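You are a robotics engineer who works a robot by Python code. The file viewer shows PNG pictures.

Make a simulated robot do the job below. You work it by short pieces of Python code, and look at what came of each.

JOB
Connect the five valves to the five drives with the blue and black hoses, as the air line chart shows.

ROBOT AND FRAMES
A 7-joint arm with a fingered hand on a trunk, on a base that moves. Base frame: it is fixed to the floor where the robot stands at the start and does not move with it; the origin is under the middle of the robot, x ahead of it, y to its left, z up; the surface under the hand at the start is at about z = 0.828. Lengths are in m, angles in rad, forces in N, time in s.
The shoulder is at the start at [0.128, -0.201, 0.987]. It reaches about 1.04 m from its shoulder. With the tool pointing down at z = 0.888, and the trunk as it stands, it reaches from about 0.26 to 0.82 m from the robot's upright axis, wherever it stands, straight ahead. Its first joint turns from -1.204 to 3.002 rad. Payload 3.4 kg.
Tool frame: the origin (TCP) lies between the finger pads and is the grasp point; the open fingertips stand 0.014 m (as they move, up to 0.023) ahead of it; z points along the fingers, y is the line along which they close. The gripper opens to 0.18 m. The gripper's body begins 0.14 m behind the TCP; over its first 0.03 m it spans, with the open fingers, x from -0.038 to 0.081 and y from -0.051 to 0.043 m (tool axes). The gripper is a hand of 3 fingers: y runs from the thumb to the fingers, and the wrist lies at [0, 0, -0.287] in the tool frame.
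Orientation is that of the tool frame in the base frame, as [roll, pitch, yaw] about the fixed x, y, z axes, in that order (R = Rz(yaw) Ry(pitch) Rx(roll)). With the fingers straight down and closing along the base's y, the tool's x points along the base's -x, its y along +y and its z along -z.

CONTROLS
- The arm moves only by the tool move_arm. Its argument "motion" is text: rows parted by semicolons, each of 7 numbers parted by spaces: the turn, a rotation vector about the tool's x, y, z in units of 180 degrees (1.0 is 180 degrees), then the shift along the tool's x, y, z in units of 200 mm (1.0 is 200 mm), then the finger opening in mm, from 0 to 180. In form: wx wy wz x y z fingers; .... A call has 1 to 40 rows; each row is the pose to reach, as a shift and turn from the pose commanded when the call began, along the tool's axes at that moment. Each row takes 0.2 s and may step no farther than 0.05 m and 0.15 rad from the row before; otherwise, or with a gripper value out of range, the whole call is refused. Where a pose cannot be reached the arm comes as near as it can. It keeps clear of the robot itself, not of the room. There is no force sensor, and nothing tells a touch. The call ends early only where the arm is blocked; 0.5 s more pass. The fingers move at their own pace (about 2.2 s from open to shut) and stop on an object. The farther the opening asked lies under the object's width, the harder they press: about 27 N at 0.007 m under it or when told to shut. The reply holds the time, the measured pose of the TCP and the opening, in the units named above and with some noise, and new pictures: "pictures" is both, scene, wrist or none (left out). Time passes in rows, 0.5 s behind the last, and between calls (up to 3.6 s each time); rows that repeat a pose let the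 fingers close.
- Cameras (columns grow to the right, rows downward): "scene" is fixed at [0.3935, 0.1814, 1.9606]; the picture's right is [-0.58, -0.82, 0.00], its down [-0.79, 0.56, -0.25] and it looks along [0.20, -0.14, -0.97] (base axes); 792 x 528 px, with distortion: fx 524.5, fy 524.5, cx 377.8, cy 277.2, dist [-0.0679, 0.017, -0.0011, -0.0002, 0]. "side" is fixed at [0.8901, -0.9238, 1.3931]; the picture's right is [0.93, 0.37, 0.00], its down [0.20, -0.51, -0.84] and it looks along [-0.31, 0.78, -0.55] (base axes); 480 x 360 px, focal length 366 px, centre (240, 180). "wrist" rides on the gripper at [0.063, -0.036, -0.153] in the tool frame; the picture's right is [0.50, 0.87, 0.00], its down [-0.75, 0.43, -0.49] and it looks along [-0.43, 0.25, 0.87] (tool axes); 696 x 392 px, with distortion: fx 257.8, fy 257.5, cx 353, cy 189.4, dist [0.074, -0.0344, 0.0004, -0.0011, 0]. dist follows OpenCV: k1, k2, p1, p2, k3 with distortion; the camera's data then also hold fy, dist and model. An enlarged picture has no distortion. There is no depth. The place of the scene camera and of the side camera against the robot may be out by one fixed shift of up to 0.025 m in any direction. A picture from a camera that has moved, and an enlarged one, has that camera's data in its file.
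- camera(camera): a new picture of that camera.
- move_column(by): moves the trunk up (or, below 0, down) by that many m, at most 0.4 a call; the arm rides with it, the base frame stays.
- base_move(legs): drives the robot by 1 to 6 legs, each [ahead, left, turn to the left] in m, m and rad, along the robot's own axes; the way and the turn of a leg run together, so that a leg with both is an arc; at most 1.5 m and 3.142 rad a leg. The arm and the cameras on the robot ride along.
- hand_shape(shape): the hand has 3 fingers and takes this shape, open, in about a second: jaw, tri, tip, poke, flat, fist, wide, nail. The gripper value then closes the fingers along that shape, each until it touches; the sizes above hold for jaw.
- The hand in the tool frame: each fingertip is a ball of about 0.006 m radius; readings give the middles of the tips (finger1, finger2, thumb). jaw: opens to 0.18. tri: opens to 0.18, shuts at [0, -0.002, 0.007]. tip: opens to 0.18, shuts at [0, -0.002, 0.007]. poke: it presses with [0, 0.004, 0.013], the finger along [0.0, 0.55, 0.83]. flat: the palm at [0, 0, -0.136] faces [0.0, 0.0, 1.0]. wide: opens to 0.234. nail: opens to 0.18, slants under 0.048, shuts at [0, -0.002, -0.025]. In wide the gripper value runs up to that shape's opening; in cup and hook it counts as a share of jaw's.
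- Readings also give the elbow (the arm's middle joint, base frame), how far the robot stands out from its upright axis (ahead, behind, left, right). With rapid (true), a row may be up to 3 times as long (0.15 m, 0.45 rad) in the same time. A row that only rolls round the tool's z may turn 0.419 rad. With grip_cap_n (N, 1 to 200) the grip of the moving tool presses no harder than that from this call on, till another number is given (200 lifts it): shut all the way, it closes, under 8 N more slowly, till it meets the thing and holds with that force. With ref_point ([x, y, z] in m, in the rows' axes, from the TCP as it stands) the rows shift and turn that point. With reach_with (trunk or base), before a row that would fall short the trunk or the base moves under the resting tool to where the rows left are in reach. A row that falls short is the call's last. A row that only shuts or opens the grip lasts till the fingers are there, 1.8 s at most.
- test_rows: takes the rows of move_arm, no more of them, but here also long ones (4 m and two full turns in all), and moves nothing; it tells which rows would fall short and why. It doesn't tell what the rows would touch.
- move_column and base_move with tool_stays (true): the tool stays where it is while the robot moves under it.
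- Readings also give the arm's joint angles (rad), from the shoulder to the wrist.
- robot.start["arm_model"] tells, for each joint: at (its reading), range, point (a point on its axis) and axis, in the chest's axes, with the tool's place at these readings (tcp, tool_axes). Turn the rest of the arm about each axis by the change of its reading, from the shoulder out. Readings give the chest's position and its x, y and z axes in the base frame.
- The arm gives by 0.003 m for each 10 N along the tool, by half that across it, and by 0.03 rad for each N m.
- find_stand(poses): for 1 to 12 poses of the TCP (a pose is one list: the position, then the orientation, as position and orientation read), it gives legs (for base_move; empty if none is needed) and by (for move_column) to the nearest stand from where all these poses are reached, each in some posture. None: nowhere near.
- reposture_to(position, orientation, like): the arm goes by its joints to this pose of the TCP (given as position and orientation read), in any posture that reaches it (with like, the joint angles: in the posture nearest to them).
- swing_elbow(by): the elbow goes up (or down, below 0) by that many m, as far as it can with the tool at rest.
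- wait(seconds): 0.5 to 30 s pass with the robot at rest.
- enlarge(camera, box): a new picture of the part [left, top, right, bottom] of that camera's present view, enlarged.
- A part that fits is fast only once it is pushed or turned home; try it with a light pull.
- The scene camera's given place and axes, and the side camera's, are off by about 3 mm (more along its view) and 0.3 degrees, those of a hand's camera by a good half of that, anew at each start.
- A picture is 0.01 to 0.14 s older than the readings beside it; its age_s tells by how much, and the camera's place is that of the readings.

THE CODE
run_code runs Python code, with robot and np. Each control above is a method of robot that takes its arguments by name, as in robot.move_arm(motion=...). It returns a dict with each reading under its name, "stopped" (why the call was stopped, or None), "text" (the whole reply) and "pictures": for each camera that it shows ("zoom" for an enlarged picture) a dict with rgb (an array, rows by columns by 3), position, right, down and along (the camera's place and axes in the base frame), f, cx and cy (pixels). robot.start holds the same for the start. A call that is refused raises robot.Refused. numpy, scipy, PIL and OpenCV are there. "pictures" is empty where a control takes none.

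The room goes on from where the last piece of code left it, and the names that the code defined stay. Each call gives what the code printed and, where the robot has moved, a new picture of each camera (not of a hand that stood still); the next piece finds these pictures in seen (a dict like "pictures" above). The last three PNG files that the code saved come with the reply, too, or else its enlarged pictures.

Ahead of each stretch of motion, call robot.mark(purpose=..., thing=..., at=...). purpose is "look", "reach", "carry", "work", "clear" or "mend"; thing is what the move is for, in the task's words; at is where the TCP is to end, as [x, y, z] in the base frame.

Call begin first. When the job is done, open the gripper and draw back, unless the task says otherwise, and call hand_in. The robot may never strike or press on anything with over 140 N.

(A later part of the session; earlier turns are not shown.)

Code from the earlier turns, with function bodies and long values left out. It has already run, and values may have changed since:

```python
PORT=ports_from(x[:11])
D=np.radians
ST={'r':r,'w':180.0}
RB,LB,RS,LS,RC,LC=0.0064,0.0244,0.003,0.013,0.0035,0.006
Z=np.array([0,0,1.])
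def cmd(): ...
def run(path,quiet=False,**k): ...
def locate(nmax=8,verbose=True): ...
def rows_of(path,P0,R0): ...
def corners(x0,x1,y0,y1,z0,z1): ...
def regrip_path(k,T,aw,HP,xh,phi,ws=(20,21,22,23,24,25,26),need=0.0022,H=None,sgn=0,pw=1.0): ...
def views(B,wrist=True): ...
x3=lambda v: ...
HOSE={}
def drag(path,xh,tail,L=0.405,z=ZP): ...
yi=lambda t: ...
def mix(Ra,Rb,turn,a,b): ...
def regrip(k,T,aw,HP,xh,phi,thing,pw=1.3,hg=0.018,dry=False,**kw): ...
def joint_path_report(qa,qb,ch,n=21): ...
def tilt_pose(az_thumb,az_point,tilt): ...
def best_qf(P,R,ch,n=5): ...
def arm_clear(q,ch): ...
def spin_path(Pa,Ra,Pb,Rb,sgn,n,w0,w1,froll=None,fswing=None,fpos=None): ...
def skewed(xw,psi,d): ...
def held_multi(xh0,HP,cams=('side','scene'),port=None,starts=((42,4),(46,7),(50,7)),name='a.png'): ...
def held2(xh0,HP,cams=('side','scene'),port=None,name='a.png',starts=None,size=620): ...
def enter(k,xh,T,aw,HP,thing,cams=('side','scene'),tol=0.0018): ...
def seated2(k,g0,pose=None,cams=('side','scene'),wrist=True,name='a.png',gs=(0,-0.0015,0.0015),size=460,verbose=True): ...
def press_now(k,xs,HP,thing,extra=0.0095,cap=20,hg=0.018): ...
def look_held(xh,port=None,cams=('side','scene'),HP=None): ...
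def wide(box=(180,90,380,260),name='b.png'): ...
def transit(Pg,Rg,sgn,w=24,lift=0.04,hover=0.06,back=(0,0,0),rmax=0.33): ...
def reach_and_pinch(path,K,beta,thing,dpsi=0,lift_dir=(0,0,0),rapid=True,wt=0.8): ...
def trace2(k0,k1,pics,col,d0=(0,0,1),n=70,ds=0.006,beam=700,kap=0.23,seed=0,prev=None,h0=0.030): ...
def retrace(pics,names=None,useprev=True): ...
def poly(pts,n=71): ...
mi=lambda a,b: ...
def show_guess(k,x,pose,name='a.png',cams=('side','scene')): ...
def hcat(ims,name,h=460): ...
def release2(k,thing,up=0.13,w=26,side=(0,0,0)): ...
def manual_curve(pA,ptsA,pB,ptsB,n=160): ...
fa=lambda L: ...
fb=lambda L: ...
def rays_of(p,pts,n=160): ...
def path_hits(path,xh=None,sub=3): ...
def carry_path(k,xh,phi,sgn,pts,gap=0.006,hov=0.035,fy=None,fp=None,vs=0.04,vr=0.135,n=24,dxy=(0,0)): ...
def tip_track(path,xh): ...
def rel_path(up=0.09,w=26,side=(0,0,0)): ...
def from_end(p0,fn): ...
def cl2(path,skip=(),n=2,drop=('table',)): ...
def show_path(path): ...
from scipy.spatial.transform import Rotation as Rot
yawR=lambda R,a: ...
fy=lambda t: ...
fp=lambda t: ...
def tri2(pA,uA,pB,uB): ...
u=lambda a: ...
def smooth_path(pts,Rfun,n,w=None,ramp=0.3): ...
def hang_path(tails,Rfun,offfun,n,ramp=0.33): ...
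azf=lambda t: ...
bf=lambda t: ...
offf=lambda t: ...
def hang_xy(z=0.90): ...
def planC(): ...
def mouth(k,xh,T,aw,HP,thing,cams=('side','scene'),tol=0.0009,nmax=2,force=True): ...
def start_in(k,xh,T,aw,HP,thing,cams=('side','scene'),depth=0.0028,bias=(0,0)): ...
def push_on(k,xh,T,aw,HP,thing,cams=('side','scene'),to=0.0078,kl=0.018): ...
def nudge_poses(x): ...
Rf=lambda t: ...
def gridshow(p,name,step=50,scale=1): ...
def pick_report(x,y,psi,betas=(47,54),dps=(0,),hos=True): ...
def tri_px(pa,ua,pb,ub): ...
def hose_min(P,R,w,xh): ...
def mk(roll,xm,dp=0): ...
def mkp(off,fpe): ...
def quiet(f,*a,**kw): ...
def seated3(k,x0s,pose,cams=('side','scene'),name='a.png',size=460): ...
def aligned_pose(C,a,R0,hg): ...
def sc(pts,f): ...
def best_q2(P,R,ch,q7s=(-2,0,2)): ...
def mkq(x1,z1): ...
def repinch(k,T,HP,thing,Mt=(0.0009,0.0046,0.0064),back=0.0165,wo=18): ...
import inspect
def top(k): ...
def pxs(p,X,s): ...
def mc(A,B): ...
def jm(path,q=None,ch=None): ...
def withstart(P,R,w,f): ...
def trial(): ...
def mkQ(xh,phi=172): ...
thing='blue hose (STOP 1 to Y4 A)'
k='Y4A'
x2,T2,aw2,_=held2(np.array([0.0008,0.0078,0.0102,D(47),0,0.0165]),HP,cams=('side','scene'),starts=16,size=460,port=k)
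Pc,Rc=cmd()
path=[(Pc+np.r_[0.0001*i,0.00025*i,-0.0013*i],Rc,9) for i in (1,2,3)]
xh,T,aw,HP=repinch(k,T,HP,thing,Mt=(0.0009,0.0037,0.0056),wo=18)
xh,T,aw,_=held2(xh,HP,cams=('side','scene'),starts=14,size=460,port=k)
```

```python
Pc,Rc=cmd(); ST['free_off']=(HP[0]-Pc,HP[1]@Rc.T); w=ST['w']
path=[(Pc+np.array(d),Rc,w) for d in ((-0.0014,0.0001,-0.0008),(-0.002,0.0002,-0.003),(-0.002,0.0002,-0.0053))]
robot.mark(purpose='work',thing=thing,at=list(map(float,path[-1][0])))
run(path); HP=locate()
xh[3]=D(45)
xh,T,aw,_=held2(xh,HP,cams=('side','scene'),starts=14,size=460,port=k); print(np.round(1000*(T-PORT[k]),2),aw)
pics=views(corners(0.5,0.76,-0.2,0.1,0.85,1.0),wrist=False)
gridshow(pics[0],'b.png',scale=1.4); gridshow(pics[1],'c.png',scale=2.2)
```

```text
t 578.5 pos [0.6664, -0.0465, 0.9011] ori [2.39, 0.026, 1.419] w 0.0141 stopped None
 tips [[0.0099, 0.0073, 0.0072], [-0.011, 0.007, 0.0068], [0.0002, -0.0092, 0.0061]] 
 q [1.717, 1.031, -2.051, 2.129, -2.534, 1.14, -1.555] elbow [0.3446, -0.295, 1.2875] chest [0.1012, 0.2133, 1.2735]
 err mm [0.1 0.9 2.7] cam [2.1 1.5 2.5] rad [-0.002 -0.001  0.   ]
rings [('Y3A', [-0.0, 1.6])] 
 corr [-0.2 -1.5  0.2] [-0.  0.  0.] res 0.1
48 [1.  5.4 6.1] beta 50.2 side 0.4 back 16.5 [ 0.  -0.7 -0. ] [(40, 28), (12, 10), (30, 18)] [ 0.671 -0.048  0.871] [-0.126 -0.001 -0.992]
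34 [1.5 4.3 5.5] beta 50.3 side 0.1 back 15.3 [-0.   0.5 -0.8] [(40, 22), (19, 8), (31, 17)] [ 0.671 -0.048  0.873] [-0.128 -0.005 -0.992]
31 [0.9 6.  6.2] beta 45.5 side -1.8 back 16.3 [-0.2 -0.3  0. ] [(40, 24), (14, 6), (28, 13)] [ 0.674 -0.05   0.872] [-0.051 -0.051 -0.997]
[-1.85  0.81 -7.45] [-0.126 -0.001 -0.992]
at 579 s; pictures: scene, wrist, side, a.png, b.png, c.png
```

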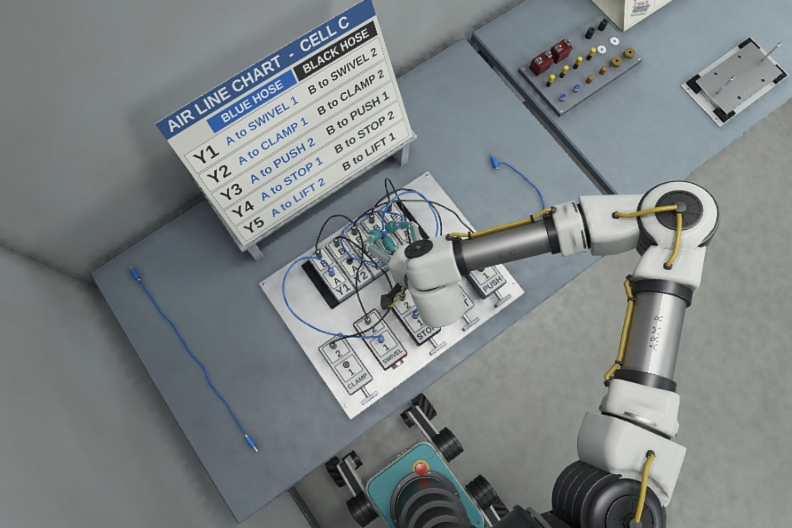

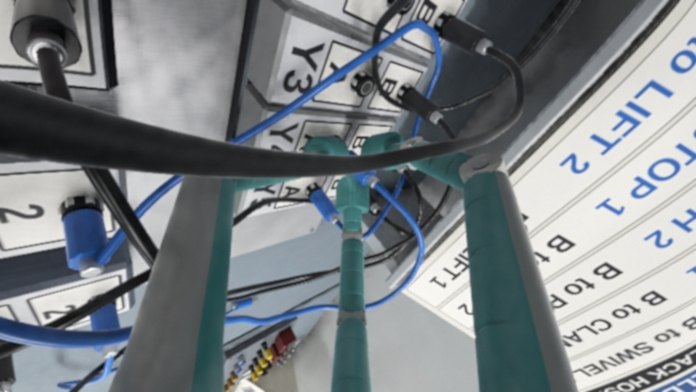

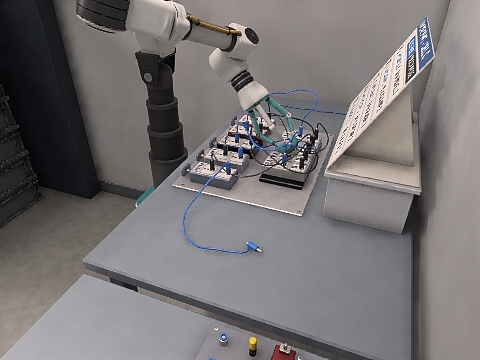

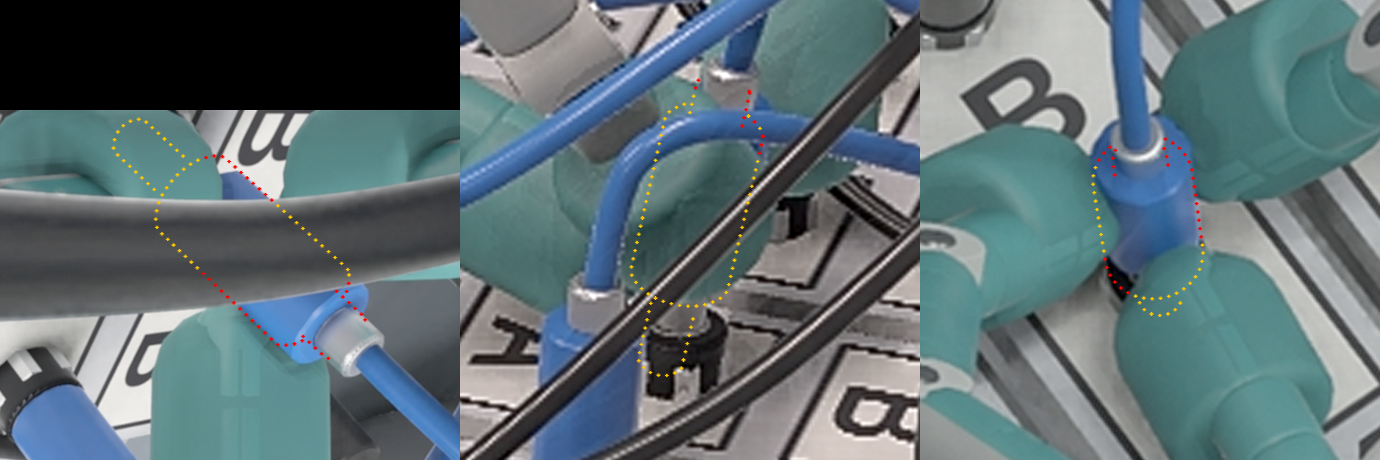

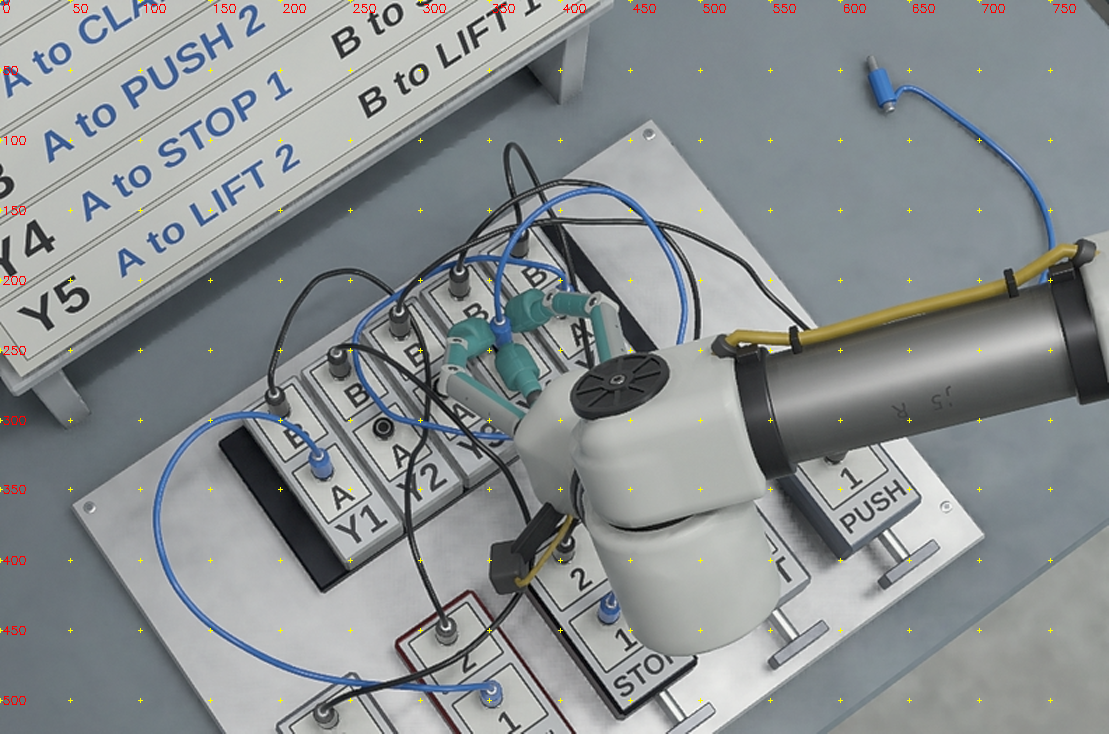

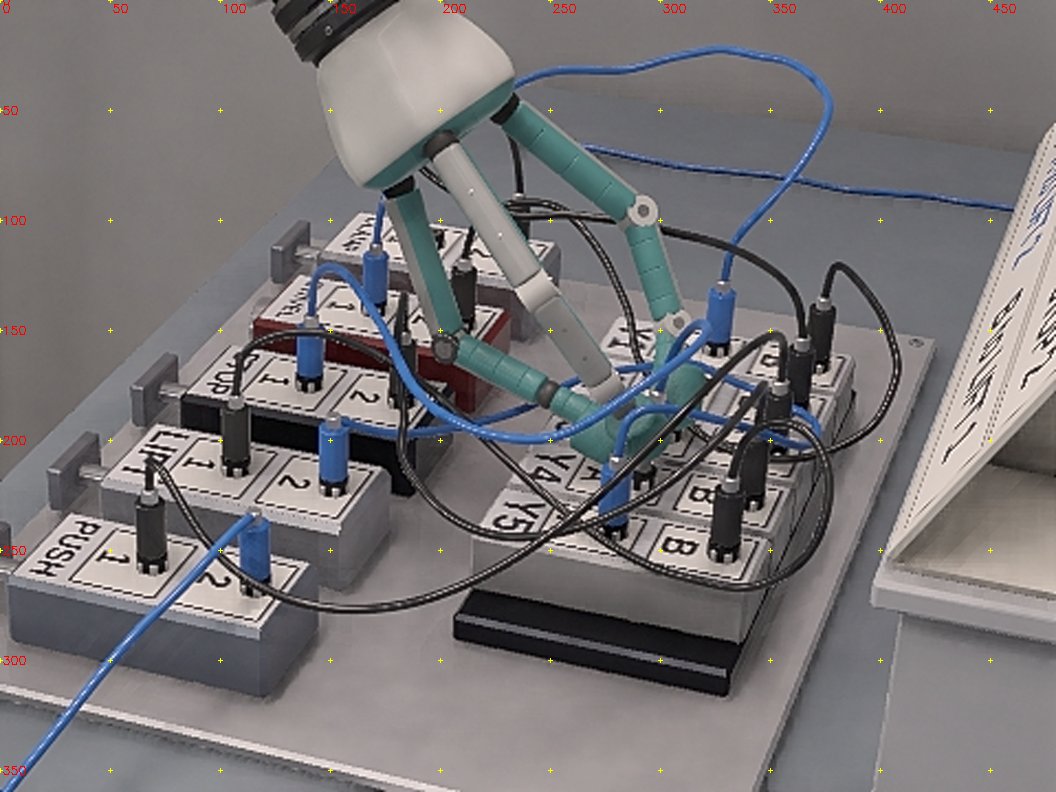

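```python
print(LS)
xs=seated3(k,[(g,tx,0,0,0) for g in (0.005,0.0065,0.008) for tx in (-0.14,-0.08)],HP,size=520)
x3_,T3,aw3,_=held2(np.array([0.001,0.0065,0.0065,D(50),0,0.0135]),HP,cams=('side','scene'),starts=14,size=460,port=k,name='b.png'); print(np.round(1000*(T3-PORT[k]),2),aw3)
```

```text
0.013
Y4A gap mm 8.9 tilt [-0.113 -0.   ] off [0.2 0.4] ['side', 'scene'] [(24, 12), (32, 21), (43, 37)] others [(61, [0.009, -0.113, -0.0]), (39, [0.008, -0.076, -0.028]), (37, [0.006, -0.075, -0.031]), (35, [0.007, -0.126, 0.001])]
69 [0.7 6.3 6.5] beta 50.1 side 0.7 back 13.8 [-0.1  0.  -0. ] [(43, 38), (24, 15), (31, 23)] [ 0.673 -0.048  0.874] [-0.123  0.004 -0.992]
69 [0.8 6.1 6.4] beta 50.5 side 0.7 back 13.7 [-0.2  0.1 -0.2] [(43, 37), (23, 13), (30, 25)] [ 0.673 -0.048  0.874] [-0.129  0.006 -0.992]
68 [0.7 6.2 6.5] beta 50.4 side 0.7 back 13.8 [-0.2  0.1 -0.1] [(43, 37), (24, 13), (31, 25)] [ 0.673 -0.048  0.874] [-0.128  0.006 -0.992]
[-0.37  0.4  -4.22] [-0.123  0.004 -0.992]
at 579 s; pictures: a.png, b.png
```

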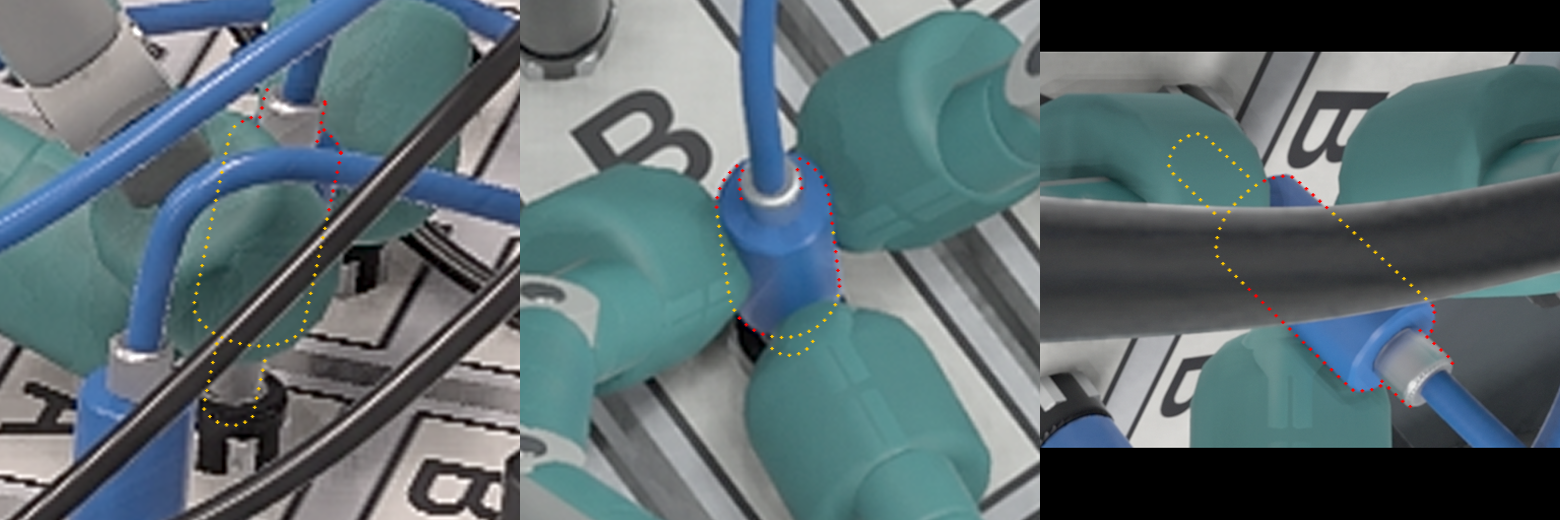

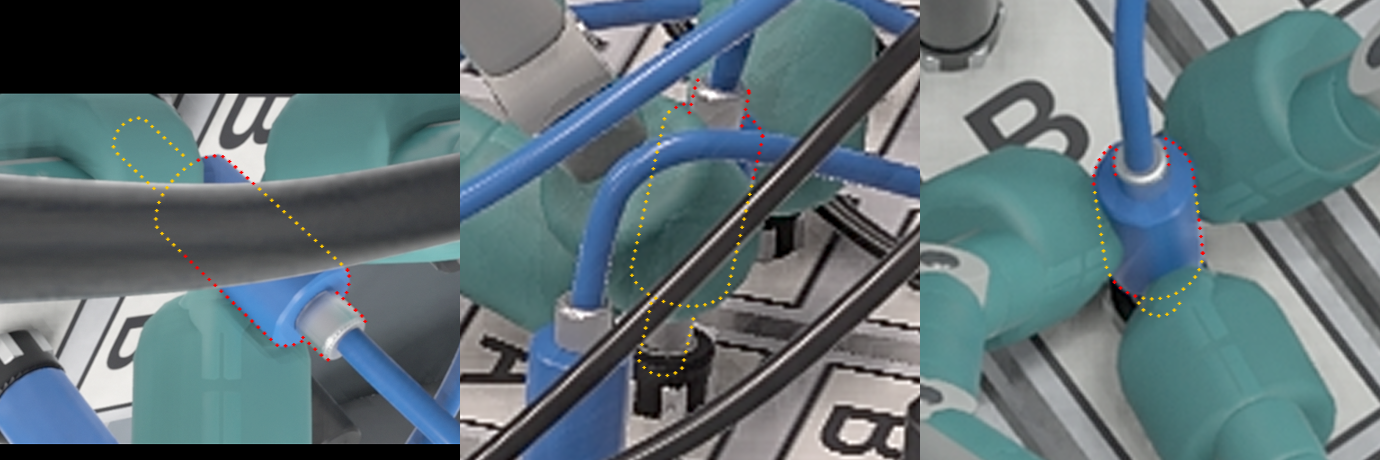

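```python
xh,T,aw=x3_,T3,aw3
Pc,Rc=cmd(); w=ST['w']
def pivot(Pc,Rc,piv,aw,f=1.0,off=np.zeros(3)):
    ax=np.cross(aw,-Z); Rr=Rot.from_rotvec(ax*f).as_matrix()
    return piv+Rr@(Pc+off-piv)-off,Rr@Rc
off=ST['free_off'][0]; print(off*1000,(HP[0]-Pc)*1000)
piv=PORT[k]-Z*0.002
P1,R1=pivot(Pc+Z*0.0012,Rc,piv,aw,0.5,off); P2,R2=pivot(Pc+Z*0.0012,Rc,piv,aw,1.0,off)
path=[(P1,R1,w),(P2,R2,w)]
print((P2-Pc)*1000); show_path(path); jm(path); path_hits(path); print(cl2(path+[(P2-Z*0.005,R2,w)],skip=(k,),n=5)); print(robot.test_rows(motion=rows_of(path+[(P2-Z*0.005,R2,w)],*cmd()))['text'])
```

```text
[ 0.191 -0.829  0.368] [ 1.012 -0.354  2.915]
[-2.825  0.102  0.177]
0 [ 0.665 -0.047  0.899] az 171 tilt 46 8
1 [ 0.663 -0.047  0.899] az 171 tilt 50 8
min margins [1.4  1.46 0.64 0.32 0.1  0.81 1.44] err 0.0001 max dq 0.12
hose hits: [(np.float64(0.3), {'k5': (-5, 'body')}), (np.float64(0.7), {'k5': (-8, 'body')}), (np.float64(1.0), {'k3': (3, 'thp'), 'k5': (-11, 'body')}), (np.float64(1.3), {'k3': (1, 'thp'), 'k5': (-14, 'body')}), (np.float64(1.7), {'b1': (4, 'thm'), 'k3': (-1, 'thp'), 'k5': (-16, 'body')}), (np.float64(2.0), {'b1': (2, 'thm'), 'k3': (-3, 'thp'), 'k5': (-17, 'body')})]
[('valves', 5), ('Y5A', 11), ('STOP2', 21), ('Y3A', 26), ('STOP', 26)]
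every row is in reach
fingertips at the last pose, as now bent (base frame): [[0.674, -0.039, 0.895], [0.67, -0.06, 0.896], [0.661, -0.047, 0.883]]
at 579 s; pictures: scene, wrist, side
```

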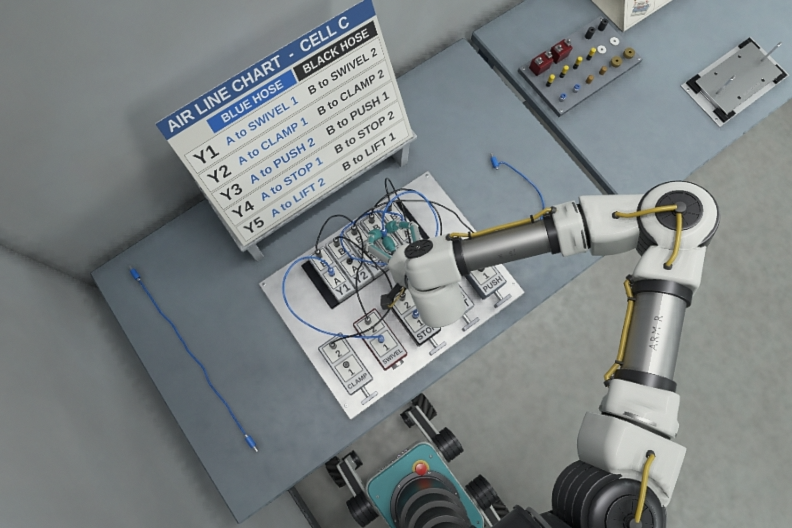

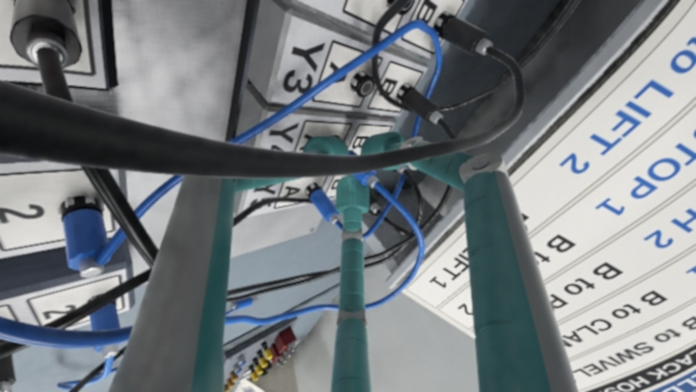

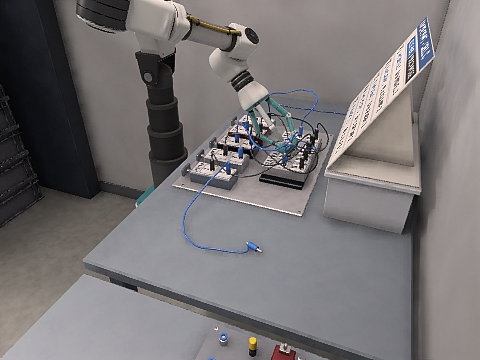

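```python
path=[(P1,R1,w),(P2,R2,w),(P2-Z*0.0015,R2,w),(P2-Z*0.003,R2,w)]
robot.mark(purpose='work',thing=thing,at=list(map(float,path[-1][0])))
run(path); HP=locate()
xs=seated3(k,[(g,tx,0,0,0) for g in (0.005,0.007,0.009) for tx in (-0.08,0)],HP,size=520)
```

```text
t 579.6 pos [0.6641, -0.0475, 0.8979] ori [2.275, 0.012, 1.416] w 0.0146 stopped None
 tips [[0.0099, 0.0073, 0.0072], [-0.0111, 0.006, 0.0064], [-0.0001, -0.008, 0.0047]] 
 q [1.648, 1.045, -2.051, 2.204, -2.754, 1.192, -1.426] elbow [0.3418, -0.3011, 1.2698] chest [0.1012, 0.2132, 1.2735]
 err mm [ 0.6 -0.2  2.3] cam [1.  0.  2.6] rad [-0.002  0.006 -0.001]
rings [('Y3A', [-0.7, 0.5])] 
 corr [ 0.1 -0.3  0.3] [ 0. -0. -0.] res 0.1
Y4A gap mm 6.3 tilt [-0.007  0.007] off [-0.1  0.4] ['side', 'scene'] [(26, 15), (31, 25), (37, 31)] others [(64, [0.006, -0.007, 0.007]), (63, [0.006, -0.004, 0.005]), (53, [0.008, 0.043, -0.024]), (29, [0.006, -0.147, 0.079])]
at 580 s; pictures: scene, wrist, side, a.png
```

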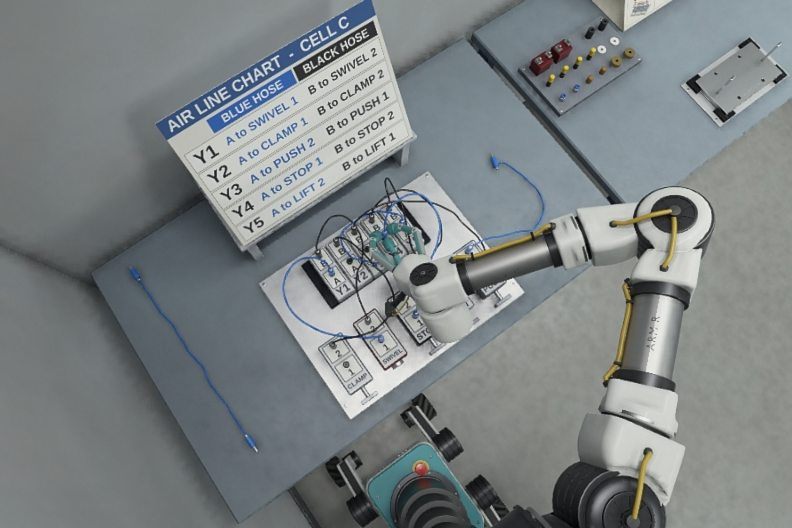

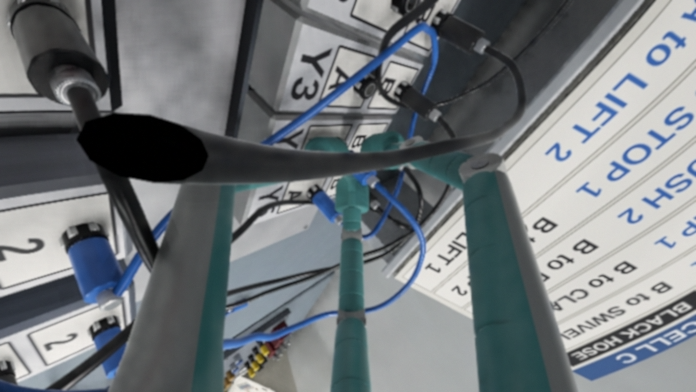

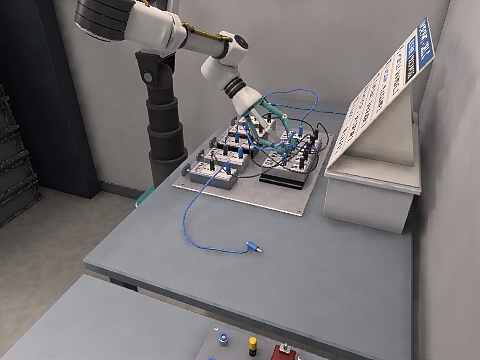

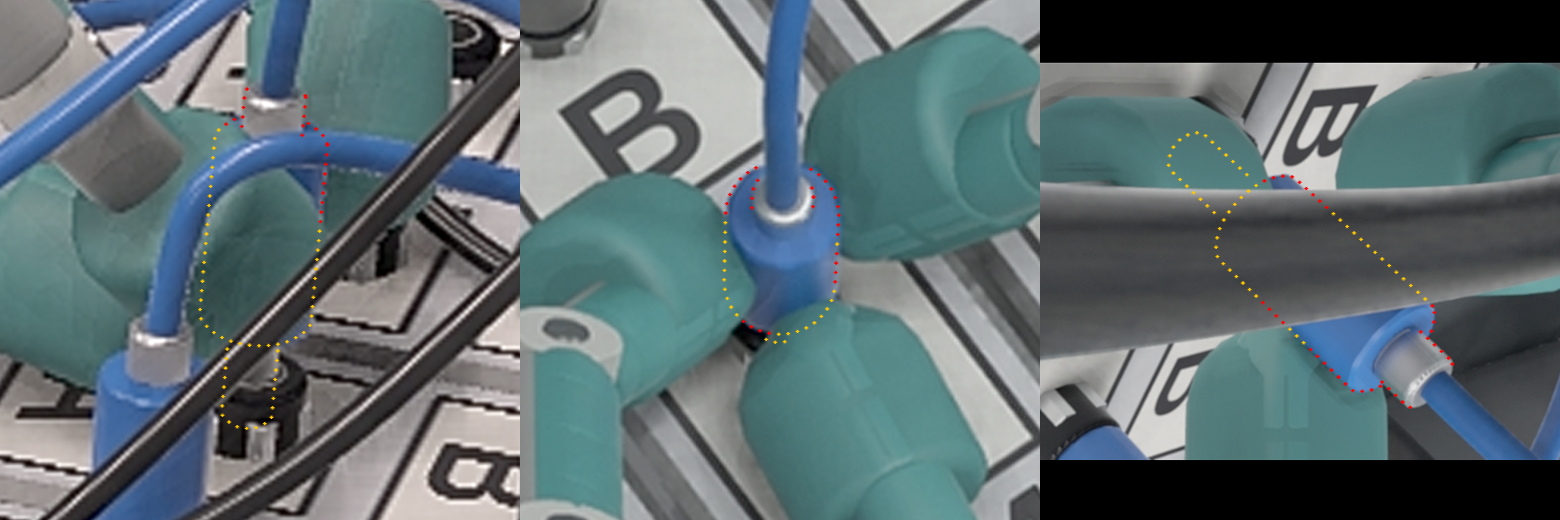

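```python
pics=views(corners(0.48,0.76,-0.2,0.1,0.85,1.0),wrist=False)
gridshow(pics[0],'b.png',scale=1.4); gridshow(pics[1],'c.png',scale=2.2)
print(pxs(pics[0],top('STOP1'),1.4),pxs(pics[1],top('STOP1'),2.2))
import dis
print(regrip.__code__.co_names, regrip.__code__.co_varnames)
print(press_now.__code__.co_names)
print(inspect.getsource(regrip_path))
```

```text
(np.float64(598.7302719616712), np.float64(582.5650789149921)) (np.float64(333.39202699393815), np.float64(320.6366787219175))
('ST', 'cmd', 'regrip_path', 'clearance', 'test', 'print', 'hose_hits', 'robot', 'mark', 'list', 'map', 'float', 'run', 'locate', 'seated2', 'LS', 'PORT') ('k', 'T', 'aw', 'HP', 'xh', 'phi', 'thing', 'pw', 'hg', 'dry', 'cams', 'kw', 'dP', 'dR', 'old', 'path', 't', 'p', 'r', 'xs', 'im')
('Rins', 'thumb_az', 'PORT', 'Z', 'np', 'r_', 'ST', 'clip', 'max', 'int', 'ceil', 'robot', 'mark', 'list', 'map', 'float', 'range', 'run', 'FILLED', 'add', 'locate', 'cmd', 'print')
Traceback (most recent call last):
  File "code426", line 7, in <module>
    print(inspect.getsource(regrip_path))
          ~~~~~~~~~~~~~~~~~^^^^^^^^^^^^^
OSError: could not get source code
at 580 s; pictures: b.png, c.png
```

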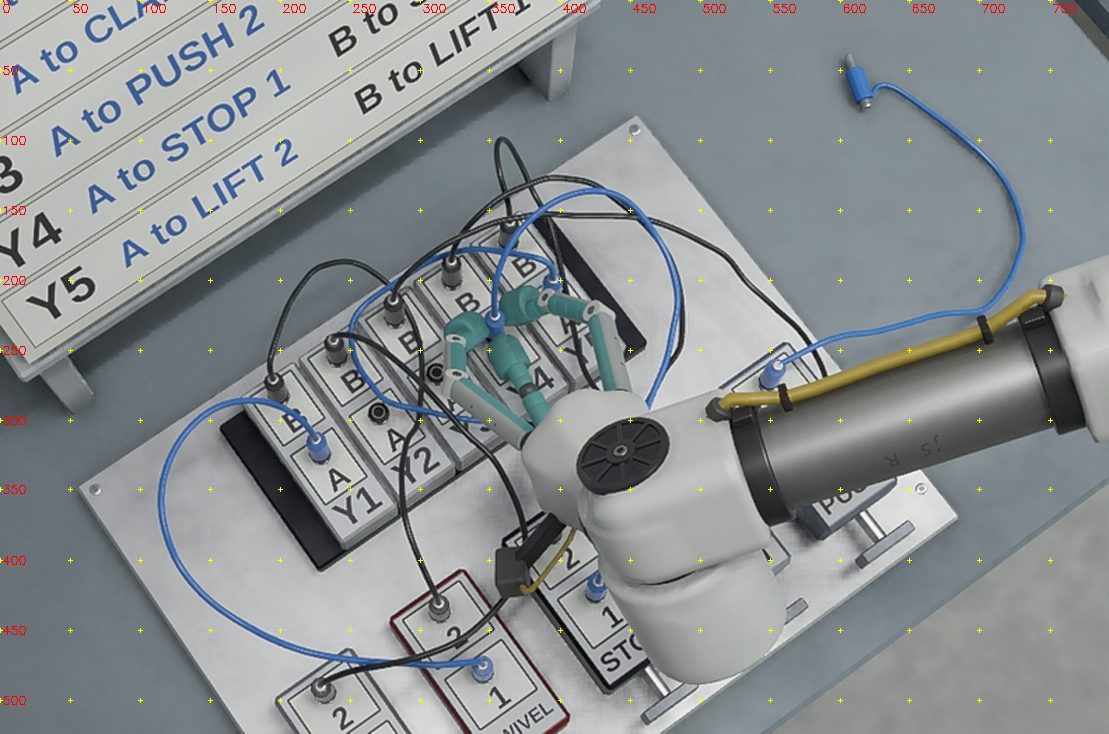

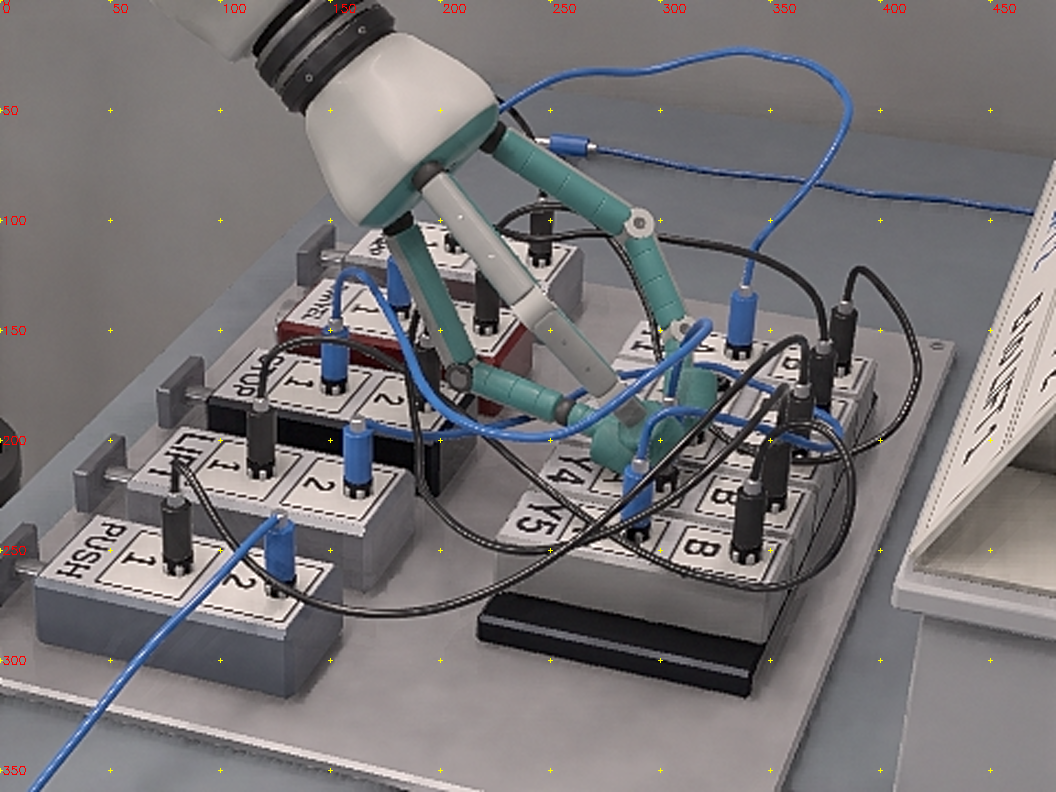

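```python
Qc=manual_curve(pics[0],sc([(598,580),(612,530),(630,470),(650,405),(668,365),(678,320),(674,270),(655,228),(622,198),(585,190),(548,200),(517,228),(500,270),(495,318)],1/1.4),
  pics[1],sc([(335,322),(339,290),(350,273),(372,278),(395,315),(415,360),(440,402),(480,428),(530,437),(580,425),(630,398),(675,362),(702,335),(709,324),(698,322),(682,342),(673,370),(670,400)],1/2.2))
print(Qc[::4].T); HOSE['q']=Qc
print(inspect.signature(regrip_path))
xh,T,aw,_=held2(np.array([0.0007,0.006,0.0064,D(50),0,0.0138]),HP,cams=('side','scene'),starts=10,size=460,port=k,name=None); print(np.round(1000*(T-PORT[k]),2),aw)
for phi in (172,155,140,125):
    print('PHI',phi); regrip(k,T,aw,HP,xh,D(phi),thing,hg=0.018,dry=True)
```

```text
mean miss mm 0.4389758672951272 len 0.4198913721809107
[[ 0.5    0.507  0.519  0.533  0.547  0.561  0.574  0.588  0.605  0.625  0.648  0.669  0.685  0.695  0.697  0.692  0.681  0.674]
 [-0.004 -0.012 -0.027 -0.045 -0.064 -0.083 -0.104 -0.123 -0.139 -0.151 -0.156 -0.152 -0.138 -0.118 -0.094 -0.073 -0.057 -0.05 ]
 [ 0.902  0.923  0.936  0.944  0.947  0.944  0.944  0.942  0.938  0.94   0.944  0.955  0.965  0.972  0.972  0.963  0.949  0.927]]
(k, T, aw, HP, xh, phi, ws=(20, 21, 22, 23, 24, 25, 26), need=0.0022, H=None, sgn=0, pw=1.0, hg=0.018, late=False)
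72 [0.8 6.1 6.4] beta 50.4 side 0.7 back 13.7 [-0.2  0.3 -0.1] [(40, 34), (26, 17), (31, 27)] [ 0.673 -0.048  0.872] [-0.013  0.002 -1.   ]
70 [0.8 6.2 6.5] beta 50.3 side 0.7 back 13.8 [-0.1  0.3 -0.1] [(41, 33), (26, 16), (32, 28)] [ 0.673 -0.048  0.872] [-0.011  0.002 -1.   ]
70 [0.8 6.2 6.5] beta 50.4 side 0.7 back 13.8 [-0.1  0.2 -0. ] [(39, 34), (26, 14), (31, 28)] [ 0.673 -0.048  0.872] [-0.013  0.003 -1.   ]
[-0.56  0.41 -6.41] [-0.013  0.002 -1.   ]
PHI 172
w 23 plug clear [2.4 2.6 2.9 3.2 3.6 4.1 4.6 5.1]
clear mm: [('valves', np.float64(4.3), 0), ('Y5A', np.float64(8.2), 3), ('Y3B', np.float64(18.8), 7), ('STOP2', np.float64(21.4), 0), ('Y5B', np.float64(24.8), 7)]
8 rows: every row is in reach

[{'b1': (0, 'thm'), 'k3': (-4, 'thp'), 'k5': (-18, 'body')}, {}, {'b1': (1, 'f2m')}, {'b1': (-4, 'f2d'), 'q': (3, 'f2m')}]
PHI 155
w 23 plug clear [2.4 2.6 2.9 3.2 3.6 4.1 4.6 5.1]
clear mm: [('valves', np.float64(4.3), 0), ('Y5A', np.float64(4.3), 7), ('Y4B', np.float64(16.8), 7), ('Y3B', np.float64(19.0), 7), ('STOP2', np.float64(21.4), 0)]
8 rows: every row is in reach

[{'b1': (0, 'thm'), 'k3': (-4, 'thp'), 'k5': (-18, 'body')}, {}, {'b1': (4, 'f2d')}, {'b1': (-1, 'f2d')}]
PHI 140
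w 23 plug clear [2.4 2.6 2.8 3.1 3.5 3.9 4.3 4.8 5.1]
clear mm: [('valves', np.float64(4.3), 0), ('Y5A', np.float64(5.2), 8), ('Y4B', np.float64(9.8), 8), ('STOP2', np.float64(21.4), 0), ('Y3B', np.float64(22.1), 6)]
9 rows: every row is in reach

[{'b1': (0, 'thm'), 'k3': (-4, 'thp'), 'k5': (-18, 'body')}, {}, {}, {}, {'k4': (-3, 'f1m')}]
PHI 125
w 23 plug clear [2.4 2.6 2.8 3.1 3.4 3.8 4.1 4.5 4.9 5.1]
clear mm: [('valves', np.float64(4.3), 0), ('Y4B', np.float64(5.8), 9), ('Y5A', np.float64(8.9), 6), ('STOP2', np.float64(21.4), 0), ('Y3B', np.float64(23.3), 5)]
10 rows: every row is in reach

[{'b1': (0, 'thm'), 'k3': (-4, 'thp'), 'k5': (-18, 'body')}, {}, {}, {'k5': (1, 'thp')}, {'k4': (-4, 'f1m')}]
at 580 s; pictures: scene, wrist, side, 2275_zoom.png, 2276_zoom.png, 2277_zoom.png
```

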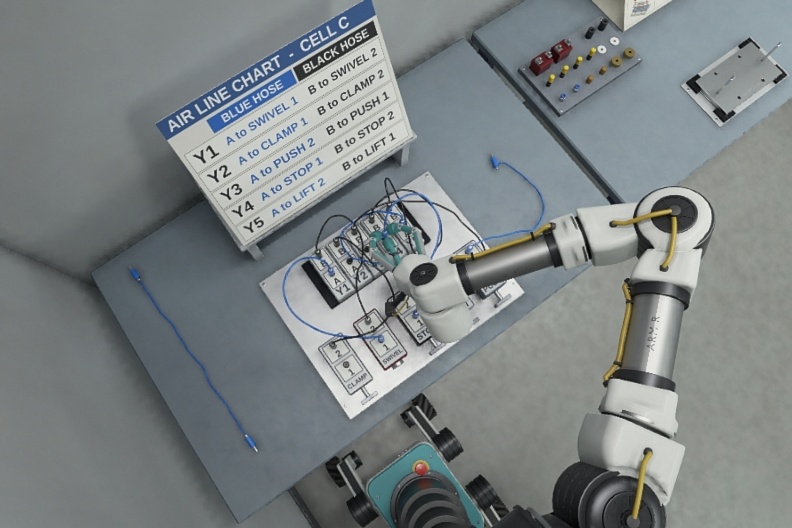

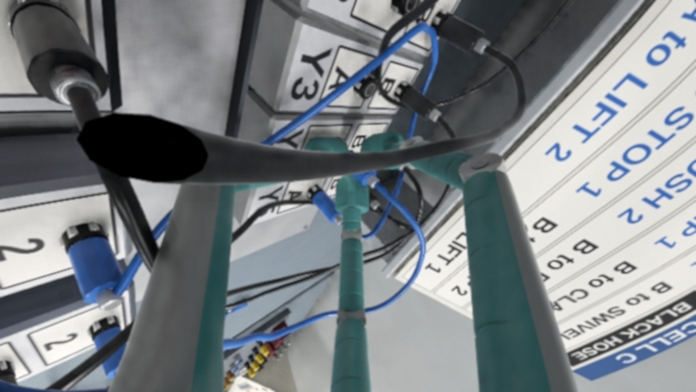

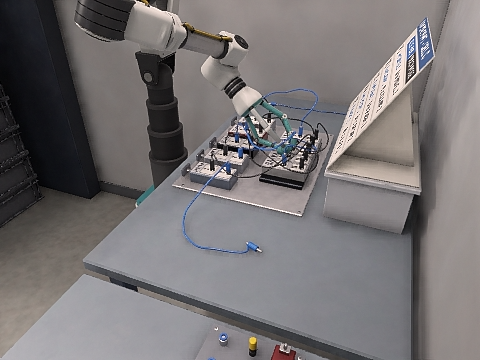

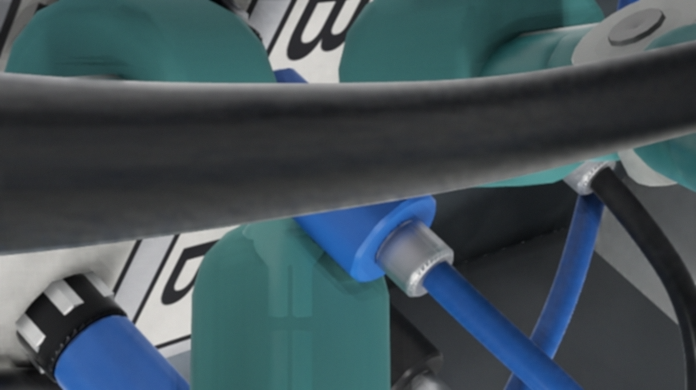

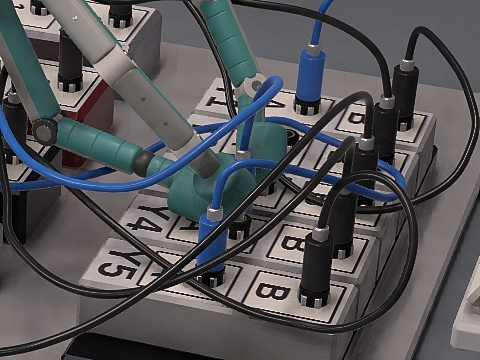

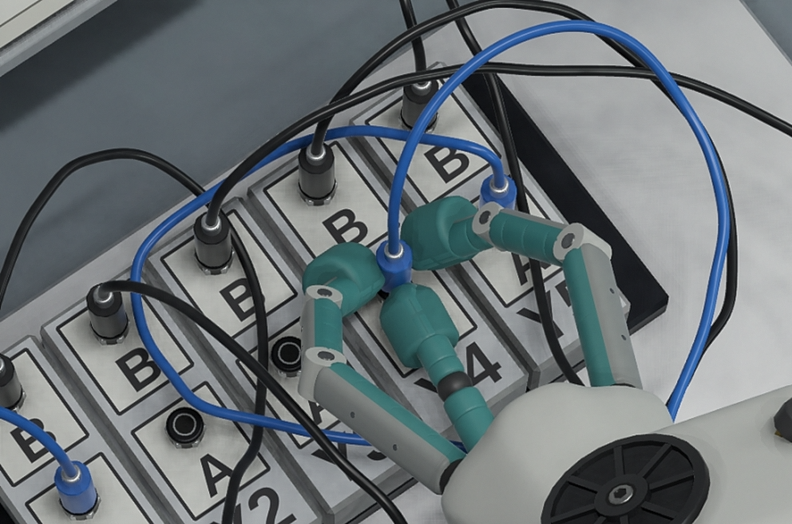

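```python
HP2,xs=regrip(k,T,aw,HP,xh,D(143),thing,hg=0.018)
```

```text
w 23 plug clear [2.4 2.6 2.8 3.1 3.5 3.9 4.3 4.7 5.1]
clear mm: [('valves', np.float64(4.3), 0), ('Y5A', np.float64(4.7), 8), ('Y4B', np.float64(11.1), 8), ('STOP2', np.float64(21.4), 0), ('Y3B', np.float64(21.6), 7)]
9 rows: every row is in reach

[{'b1': (0, 'thm'), 'k3': (-4, 'thp'), 'k5': (-18, 'body')}, {}, {}, {'b1': (4, 'f2d')}, {'b1': (3, 'f2d'), 'k4': (-2, 'f1m')}]
t 582.0 pos [0.6715, -0.0475, 0.91] ori [-3.138, 0.001, 0.929] w 0.023 stopped None
 tips [[0.0163, 0.0093, 0.0084], [-0.0162, 0.0093, 0.0067], [0.0001, -0.0184, 0.0073]] 
 q [1.689, 0.867, -1.909, 1.442, -1.477, 1.316, -1.939] elbow [0.395, -0.253, 1.2867] chest [0.104, 0.2117, 1.2717]
 err mm [-1.9  1.3  0.2] cam [-0.3  0.3  0.7] rad [0.001 0.004 0.004]
rings [('Y3A', [-0.3, 0.3])] 
 corr [ 0.3 -0.3  0. ] [-0. -0. -0.] res 0.1
off target [-0.963  0.563  0.427]
Y4A gap mm 6.1 tilt [0.002 0.044] off [0.  0.2] ['side', 'scene'] [(44, 32), (0, 0), (60, 51)] others [(77, np.float64(6.1)), (75, np.float64(6.2)), (75, np.float64(6.2)), (75, np.float64(6.1))]
at 582 s; pictures: scene, wrist, side, a.png
```

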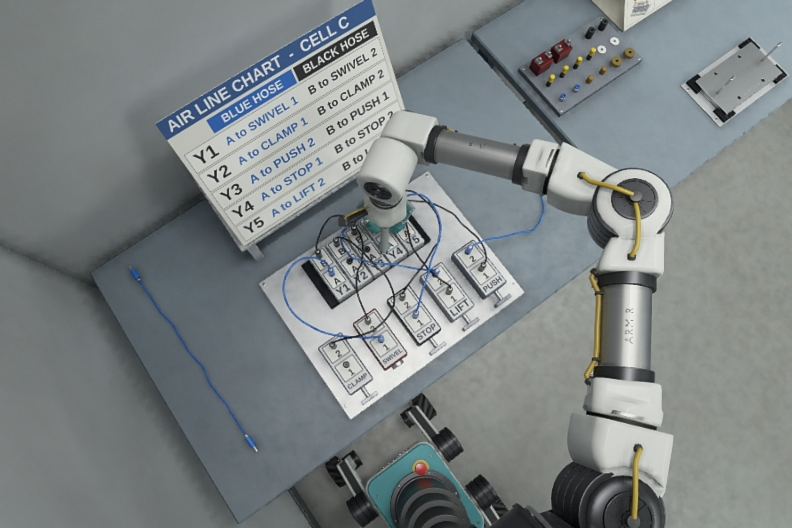

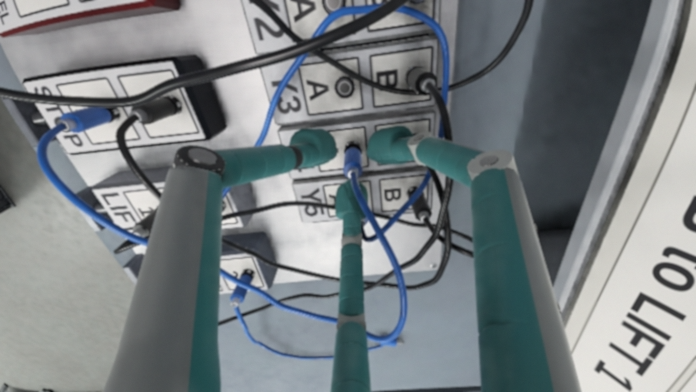

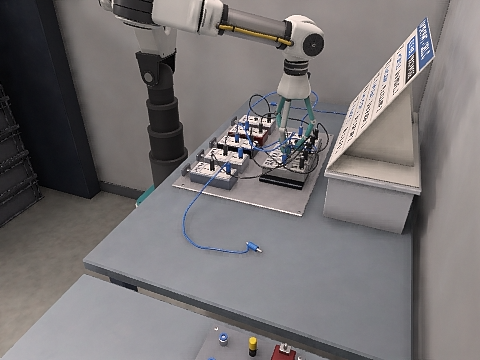

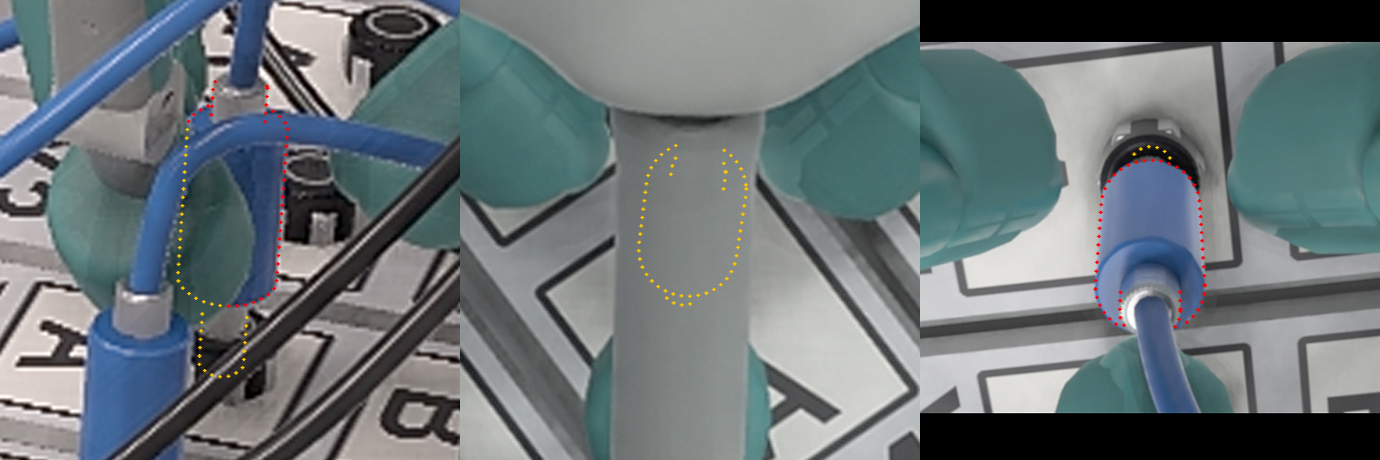

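```python
out=press_now(k,xs,HP2,thing,hg=0.018)
x=seated2(k,0.0,pose=locate())
```

```text
t 584.3 pos [0.6735, -0.0476, 0.9014] ori [3.133, -0.003, 0.928] w 0.0092 stopped None
 tips [[0.0071, 0.0035, 0.0067], [-0.009, 0.0061, 0.0076], [-0.0003, -0.0077, 0.0049]] 
 q [1.674, 0.864, -1.911, 1.436, -1.491, 1.297, -1.936] elbow [0.3972, -0.252, 1.2837] chest [0.1021, 0.2128, 1.2724]
 err mm [0.9 0.6 6.8] cam [-0.2  2.2  5.3] rad [-0.003 -0.009 -0.001]
rings [('Y3A', [0.5, 0.8])] 
 corr [-0.5 -0.8  0.1] [-0.  0.  0.] res 0.1
arm gave mm [0.511 0.394 6.232] went down 9.41099181531091
rings [('Y3A', [0.5, 0.8])] 
 corr [-0.5 -0.8  0.1] [-0.  0.  0.] res 0.1
Y4A gap mm -1.3 tilt [-0.027  0.045] off [ 0.3 -0.2] ['side', 'scene'] [(18, 14), (0, 0), (23, 21)] others [(33, np.float64(-1.3)), (31, np.float64(-0.4)), (31, np.float64(-0.2)), (31, np.float64(-1.5))]
at 584 s; pictures: scene, wrist, side, a.png
```

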